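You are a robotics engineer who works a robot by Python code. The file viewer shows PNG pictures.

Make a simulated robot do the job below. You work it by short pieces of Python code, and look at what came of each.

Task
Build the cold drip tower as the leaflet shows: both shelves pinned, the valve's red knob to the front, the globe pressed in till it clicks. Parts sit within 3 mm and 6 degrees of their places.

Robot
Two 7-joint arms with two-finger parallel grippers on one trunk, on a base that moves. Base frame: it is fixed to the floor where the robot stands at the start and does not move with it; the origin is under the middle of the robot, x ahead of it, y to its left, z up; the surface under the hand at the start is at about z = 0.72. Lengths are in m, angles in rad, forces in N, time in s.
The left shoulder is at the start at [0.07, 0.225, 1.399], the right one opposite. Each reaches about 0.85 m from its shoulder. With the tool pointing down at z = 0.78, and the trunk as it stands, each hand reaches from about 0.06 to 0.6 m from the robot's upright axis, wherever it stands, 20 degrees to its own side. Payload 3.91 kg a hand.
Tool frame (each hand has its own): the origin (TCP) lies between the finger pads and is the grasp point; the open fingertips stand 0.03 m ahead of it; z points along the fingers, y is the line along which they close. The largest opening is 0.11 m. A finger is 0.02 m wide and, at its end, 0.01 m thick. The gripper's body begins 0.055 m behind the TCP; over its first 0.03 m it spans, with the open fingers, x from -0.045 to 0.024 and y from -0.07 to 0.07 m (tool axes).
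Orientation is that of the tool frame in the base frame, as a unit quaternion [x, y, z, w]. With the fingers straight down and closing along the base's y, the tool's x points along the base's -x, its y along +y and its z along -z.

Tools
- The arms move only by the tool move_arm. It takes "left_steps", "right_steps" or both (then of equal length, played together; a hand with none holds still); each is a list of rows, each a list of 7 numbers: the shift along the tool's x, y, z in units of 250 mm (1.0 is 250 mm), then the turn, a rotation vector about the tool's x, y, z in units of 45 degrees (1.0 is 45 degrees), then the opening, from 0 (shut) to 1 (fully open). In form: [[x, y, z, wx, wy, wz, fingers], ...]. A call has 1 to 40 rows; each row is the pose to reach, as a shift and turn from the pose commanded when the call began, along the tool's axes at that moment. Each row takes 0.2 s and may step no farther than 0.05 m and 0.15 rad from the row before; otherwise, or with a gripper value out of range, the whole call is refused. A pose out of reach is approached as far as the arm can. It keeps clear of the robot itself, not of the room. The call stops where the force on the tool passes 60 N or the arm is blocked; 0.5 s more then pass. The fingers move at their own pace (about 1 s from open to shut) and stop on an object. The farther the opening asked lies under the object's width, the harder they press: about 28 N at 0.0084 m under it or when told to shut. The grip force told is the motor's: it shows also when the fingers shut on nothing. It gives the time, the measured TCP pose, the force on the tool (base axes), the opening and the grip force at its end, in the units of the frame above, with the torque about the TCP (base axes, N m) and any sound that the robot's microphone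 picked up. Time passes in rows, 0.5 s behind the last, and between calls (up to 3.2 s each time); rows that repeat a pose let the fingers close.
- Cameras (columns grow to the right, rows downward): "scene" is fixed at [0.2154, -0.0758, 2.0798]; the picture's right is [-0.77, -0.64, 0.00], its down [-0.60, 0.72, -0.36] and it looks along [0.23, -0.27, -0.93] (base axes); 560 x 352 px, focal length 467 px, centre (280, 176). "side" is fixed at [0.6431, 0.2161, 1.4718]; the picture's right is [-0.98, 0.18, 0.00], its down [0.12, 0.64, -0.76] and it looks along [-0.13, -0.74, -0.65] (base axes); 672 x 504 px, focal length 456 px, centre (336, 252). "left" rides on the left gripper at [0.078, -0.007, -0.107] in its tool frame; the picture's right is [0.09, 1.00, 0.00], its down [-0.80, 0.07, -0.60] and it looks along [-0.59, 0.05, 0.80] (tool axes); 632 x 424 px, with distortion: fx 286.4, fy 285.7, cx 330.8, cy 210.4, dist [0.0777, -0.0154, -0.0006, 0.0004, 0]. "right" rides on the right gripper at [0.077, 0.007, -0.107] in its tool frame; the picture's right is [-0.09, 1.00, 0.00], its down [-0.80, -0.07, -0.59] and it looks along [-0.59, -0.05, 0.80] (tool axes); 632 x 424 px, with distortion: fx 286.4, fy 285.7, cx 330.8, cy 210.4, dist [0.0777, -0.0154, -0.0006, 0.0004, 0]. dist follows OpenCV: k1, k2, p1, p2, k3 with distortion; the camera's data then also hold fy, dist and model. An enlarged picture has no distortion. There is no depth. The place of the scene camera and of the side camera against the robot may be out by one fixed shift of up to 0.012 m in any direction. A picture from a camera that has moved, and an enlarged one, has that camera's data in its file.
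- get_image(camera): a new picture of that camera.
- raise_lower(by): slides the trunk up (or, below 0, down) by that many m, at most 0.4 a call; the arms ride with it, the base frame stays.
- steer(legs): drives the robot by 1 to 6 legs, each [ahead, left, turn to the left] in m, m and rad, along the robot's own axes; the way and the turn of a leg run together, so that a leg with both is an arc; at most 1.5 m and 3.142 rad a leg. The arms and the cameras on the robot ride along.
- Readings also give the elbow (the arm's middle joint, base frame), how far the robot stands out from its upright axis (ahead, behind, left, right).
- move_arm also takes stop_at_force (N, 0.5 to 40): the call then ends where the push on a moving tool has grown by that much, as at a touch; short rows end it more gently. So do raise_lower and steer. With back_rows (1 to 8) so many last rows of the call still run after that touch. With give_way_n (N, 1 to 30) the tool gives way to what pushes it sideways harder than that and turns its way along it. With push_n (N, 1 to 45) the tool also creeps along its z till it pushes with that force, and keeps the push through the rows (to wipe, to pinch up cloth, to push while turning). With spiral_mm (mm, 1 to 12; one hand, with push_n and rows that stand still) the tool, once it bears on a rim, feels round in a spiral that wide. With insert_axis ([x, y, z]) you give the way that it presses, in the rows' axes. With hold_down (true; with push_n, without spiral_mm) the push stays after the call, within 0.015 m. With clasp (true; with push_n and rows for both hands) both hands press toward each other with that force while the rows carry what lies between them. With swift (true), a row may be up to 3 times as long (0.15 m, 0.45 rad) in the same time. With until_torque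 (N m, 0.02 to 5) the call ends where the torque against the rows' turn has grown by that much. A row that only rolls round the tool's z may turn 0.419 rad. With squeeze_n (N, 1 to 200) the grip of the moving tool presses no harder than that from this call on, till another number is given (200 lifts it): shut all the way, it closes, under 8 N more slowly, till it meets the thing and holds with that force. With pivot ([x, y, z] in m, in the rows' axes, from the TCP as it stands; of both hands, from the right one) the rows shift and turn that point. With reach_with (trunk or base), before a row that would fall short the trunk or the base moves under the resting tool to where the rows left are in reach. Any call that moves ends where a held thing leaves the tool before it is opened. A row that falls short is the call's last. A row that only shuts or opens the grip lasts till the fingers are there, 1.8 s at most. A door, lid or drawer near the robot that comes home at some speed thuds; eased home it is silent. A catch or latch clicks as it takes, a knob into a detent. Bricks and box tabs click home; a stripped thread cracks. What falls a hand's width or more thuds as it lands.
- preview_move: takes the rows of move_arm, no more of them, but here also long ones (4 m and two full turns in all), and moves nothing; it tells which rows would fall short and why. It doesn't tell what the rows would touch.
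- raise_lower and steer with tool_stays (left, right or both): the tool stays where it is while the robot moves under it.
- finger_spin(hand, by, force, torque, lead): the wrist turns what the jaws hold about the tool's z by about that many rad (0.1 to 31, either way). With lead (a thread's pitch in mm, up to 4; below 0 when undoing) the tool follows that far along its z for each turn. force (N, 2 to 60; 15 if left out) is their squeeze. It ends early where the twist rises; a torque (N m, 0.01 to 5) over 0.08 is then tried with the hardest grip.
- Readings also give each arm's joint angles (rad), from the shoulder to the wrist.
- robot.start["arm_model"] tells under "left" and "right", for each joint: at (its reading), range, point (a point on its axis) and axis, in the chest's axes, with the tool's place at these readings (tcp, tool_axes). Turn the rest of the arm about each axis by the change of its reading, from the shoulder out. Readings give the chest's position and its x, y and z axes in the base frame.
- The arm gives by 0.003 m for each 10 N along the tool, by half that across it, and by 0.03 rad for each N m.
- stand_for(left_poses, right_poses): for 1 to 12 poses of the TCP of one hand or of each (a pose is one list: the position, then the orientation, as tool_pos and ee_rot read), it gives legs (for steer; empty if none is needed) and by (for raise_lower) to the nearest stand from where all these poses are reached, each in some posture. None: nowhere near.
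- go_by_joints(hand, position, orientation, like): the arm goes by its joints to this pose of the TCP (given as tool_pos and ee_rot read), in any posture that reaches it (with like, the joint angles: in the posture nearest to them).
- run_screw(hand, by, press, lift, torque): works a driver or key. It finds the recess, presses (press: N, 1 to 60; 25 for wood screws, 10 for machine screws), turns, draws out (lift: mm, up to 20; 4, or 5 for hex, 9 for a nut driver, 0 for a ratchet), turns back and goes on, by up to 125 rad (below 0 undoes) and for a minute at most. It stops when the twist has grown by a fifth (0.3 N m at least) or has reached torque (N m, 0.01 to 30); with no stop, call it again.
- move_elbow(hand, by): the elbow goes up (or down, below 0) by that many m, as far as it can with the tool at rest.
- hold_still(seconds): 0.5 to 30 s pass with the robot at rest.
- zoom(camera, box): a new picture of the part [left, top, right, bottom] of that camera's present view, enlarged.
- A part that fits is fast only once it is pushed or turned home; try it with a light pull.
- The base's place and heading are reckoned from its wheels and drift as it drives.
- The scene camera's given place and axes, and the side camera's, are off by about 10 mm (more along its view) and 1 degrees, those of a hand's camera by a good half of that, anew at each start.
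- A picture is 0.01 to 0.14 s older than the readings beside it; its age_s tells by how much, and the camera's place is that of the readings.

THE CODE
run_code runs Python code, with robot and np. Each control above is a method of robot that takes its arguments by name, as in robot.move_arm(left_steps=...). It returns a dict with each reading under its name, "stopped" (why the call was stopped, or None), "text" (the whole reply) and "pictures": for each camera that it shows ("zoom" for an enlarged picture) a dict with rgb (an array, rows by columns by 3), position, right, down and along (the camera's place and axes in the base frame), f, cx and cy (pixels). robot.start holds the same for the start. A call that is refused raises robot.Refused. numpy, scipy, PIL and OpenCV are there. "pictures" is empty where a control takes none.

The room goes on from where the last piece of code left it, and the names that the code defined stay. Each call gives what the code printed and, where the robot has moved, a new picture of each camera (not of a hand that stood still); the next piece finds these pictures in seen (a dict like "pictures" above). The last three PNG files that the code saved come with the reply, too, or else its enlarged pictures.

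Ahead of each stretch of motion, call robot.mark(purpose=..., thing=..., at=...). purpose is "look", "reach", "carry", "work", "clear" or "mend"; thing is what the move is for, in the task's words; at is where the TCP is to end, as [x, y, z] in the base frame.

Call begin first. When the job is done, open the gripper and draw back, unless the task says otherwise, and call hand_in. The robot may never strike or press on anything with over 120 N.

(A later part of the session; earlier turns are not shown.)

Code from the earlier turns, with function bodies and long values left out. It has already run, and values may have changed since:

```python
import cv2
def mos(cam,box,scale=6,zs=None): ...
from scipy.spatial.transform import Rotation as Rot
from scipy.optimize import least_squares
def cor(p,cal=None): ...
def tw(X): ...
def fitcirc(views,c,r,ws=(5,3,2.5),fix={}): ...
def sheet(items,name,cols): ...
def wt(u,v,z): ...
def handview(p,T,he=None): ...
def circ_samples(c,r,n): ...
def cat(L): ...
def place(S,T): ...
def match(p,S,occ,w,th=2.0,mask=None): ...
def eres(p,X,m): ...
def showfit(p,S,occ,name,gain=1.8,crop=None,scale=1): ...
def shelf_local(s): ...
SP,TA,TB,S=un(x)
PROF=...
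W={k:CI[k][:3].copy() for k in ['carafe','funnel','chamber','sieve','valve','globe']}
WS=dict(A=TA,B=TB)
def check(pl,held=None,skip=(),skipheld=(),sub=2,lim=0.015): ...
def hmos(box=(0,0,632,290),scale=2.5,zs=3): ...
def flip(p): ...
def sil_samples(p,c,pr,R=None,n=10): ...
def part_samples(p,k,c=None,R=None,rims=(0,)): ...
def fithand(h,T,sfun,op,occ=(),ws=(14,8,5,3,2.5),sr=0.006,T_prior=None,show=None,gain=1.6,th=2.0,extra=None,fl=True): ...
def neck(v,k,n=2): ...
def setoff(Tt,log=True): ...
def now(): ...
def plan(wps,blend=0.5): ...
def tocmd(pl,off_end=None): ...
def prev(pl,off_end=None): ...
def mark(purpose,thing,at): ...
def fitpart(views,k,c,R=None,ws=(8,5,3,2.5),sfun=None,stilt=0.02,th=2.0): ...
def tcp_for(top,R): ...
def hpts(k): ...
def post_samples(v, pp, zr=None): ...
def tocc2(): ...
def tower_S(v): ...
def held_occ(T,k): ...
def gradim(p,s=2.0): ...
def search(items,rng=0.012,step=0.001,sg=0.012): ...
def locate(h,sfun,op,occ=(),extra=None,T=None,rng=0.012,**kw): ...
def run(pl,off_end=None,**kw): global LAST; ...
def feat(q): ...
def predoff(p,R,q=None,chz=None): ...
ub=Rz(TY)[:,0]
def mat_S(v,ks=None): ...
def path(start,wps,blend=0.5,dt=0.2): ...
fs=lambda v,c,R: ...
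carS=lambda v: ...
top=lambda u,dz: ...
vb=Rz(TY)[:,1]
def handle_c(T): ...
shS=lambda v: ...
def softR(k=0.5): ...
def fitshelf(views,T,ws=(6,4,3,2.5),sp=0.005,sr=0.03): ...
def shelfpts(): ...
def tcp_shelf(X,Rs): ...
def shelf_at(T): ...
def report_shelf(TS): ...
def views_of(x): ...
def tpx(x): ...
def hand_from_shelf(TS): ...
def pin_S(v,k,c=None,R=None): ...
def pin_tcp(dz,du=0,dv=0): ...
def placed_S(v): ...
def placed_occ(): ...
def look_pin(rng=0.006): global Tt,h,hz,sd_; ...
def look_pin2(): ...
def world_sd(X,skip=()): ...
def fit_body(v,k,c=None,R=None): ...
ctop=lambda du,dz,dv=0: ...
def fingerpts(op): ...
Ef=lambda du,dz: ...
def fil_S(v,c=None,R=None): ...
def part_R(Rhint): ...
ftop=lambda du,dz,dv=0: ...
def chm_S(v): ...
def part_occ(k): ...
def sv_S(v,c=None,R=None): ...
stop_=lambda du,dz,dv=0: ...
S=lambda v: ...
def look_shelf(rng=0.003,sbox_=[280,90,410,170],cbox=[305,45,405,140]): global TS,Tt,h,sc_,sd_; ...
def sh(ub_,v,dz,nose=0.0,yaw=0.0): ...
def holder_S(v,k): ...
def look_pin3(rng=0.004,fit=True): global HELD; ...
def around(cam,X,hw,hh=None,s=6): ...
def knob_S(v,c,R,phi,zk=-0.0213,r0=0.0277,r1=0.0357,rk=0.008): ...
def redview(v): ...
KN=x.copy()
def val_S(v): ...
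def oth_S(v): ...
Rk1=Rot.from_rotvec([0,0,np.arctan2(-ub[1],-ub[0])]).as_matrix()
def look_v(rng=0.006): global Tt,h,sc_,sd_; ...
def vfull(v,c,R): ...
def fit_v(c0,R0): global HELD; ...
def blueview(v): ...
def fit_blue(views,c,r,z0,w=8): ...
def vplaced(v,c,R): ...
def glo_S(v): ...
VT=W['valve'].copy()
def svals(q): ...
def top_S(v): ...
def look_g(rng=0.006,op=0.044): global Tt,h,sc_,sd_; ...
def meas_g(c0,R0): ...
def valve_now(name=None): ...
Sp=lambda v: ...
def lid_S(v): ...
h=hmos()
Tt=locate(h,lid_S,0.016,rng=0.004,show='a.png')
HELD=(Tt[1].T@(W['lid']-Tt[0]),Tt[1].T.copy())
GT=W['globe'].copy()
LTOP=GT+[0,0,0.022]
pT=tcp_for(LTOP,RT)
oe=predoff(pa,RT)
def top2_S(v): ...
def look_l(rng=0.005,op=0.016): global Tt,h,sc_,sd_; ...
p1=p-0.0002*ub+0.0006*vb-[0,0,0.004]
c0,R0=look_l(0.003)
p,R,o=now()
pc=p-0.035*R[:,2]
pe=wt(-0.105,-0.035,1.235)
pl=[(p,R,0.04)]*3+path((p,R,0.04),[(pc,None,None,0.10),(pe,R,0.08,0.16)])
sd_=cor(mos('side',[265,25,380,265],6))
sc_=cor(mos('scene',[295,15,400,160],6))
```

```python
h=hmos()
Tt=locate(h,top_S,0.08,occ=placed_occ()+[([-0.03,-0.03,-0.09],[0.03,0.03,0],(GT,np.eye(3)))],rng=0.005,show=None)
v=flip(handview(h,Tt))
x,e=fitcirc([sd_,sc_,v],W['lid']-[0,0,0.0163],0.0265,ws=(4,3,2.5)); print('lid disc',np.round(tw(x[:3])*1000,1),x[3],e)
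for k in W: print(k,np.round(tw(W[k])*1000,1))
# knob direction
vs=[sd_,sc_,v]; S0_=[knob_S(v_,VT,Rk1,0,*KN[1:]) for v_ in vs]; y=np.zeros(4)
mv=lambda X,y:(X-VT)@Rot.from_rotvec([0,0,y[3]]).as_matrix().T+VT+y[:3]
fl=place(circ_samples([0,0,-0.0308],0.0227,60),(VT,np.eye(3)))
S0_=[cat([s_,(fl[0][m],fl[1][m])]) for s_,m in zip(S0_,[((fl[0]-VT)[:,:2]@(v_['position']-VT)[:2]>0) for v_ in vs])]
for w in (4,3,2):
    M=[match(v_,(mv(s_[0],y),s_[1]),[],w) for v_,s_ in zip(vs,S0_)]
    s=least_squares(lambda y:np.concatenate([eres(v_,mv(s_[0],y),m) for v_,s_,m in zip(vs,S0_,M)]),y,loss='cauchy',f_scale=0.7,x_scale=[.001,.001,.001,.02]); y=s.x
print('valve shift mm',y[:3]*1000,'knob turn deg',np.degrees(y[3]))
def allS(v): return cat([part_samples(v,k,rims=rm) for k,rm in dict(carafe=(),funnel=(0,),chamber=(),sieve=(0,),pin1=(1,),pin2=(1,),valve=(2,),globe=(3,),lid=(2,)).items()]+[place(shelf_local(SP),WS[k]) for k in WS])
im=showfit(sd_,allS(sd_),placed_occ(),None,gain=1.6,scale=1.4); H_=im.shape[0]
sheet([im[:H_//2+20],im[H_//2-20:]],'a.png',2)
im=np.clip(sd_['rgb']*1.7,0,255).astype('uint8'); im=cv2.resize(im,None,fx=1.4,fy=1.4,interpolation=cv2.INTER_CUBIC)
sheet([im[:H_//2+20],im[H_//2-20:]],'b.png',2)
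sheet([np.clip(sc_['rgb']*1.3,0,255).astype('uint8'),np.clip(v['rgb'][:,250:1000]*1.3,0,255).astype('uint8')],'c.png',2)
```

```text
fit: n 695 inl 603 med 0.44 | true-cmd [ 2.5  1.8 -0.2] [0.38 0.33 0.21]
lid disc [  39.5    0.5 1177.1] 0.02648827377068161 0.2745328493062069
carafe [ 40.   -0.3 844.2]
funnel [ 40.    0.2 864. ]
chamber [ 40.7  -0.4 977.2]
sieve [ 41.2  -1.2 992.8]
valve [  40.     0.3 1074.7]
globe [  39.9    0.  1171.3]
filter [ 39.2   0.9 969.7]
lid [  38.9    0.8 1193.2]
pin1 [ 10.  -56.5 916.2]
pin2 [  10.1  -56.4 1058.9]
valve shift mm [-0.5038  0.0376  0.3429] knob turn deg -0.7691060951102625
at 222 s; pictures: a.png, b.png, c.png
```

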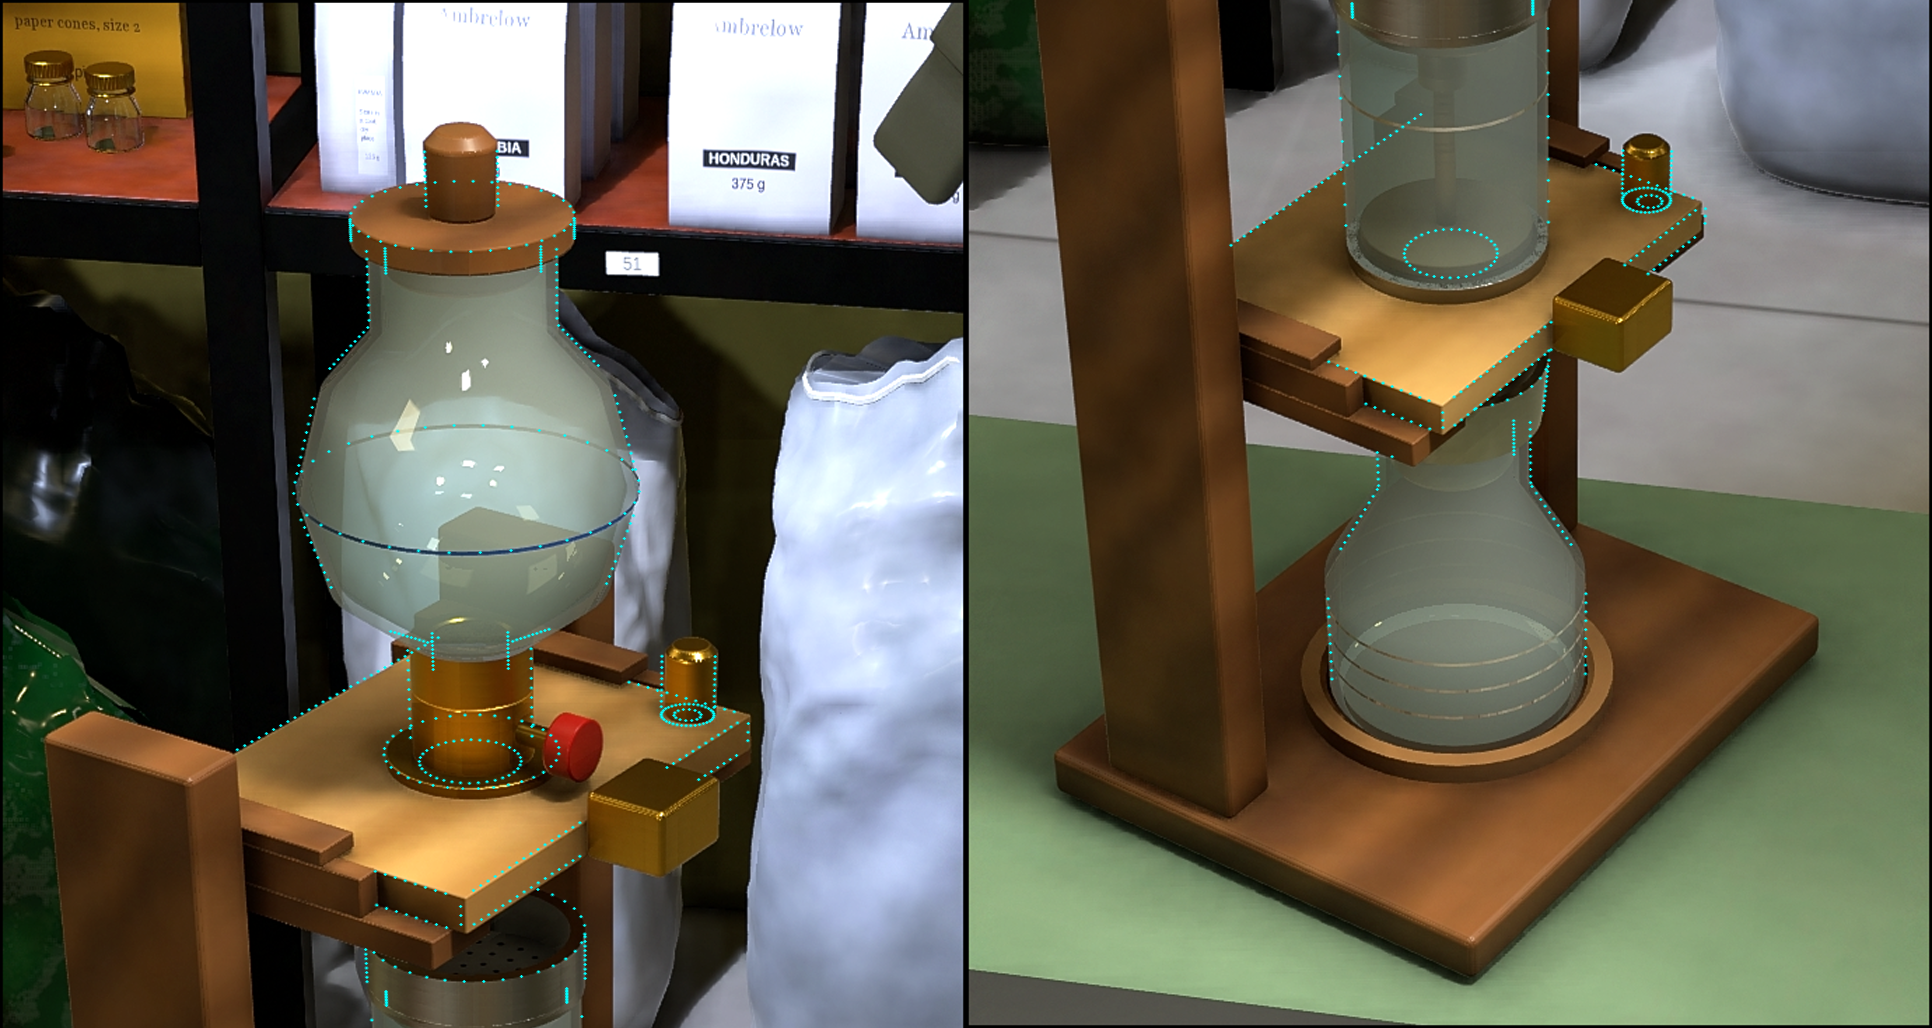

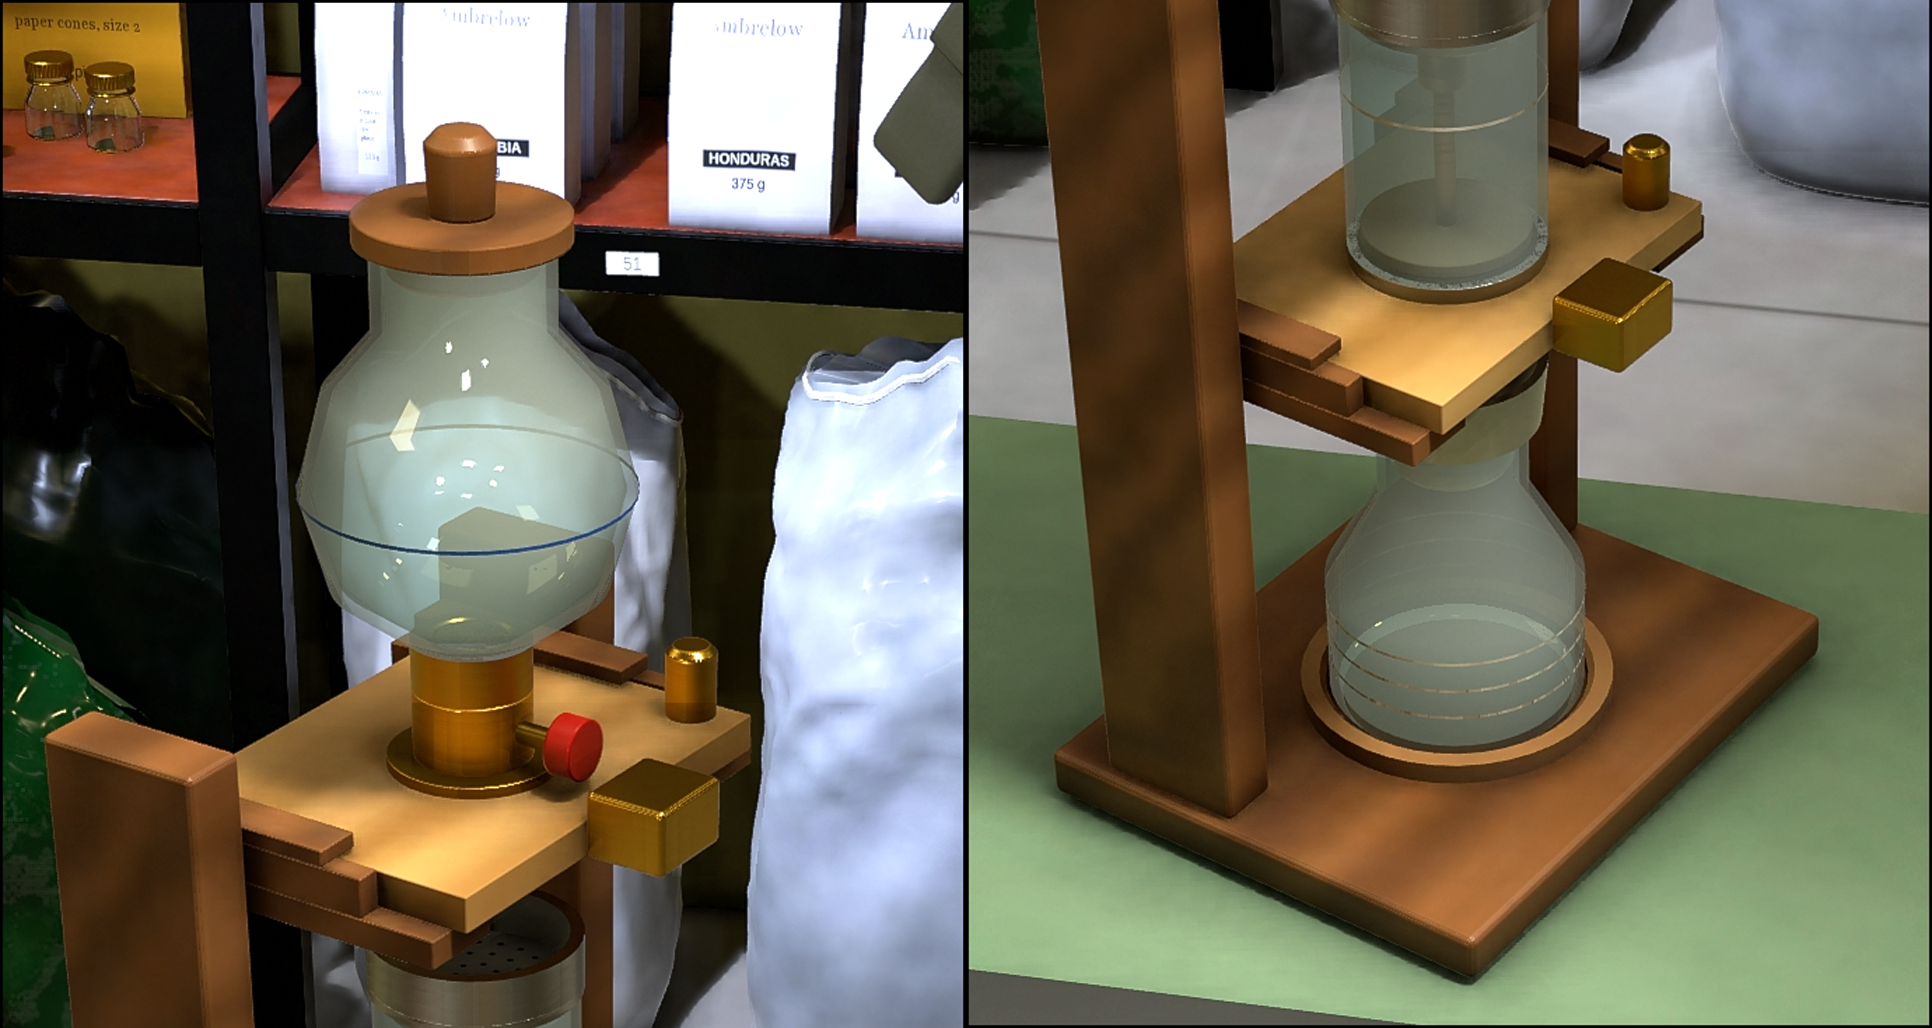

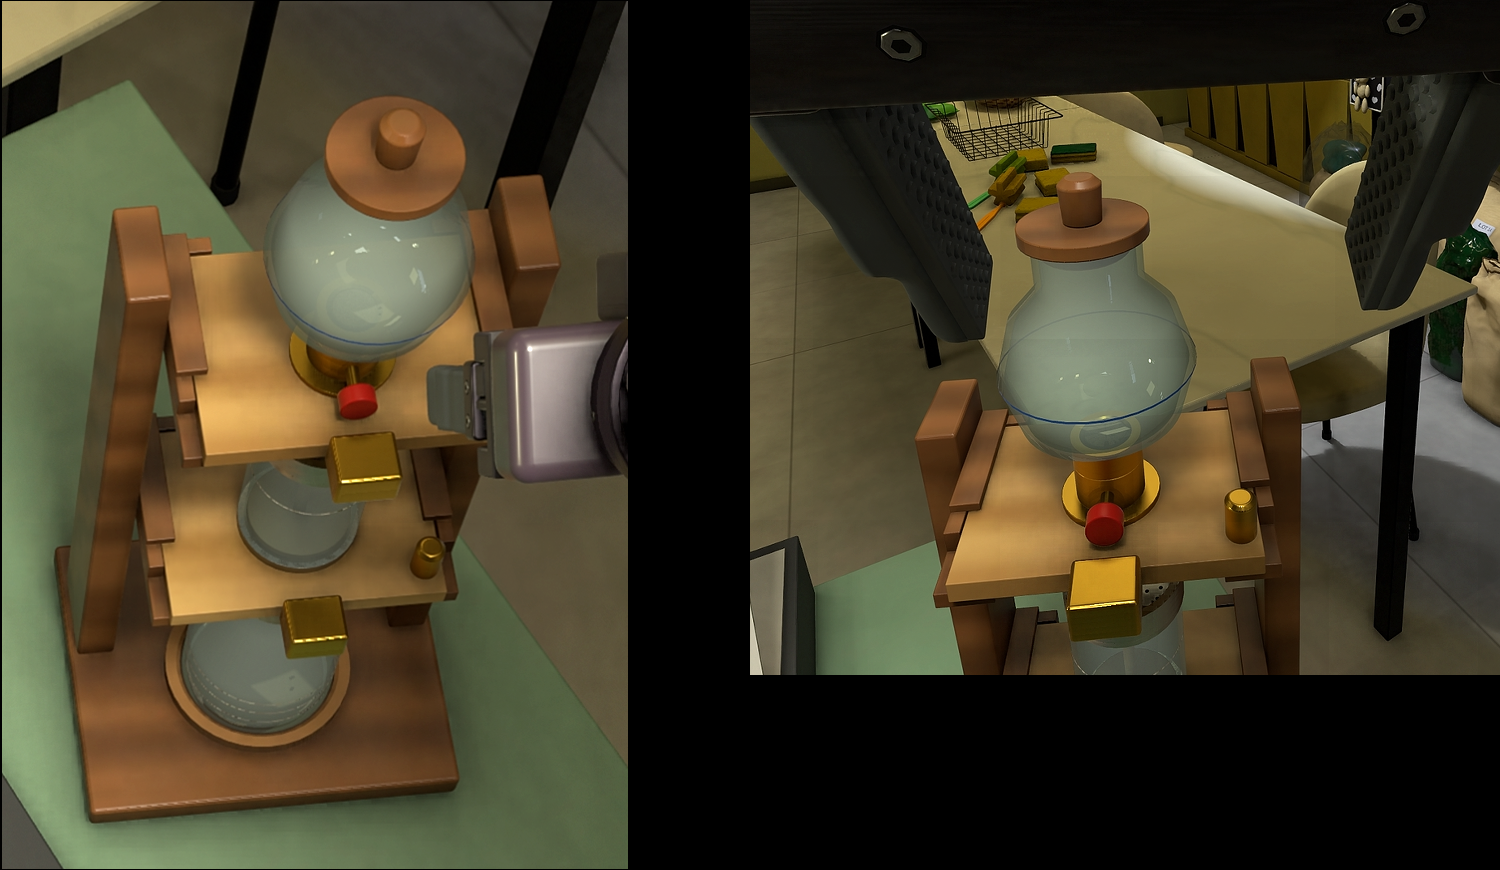

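Request:
hand_in()

```text
Handed in.
```

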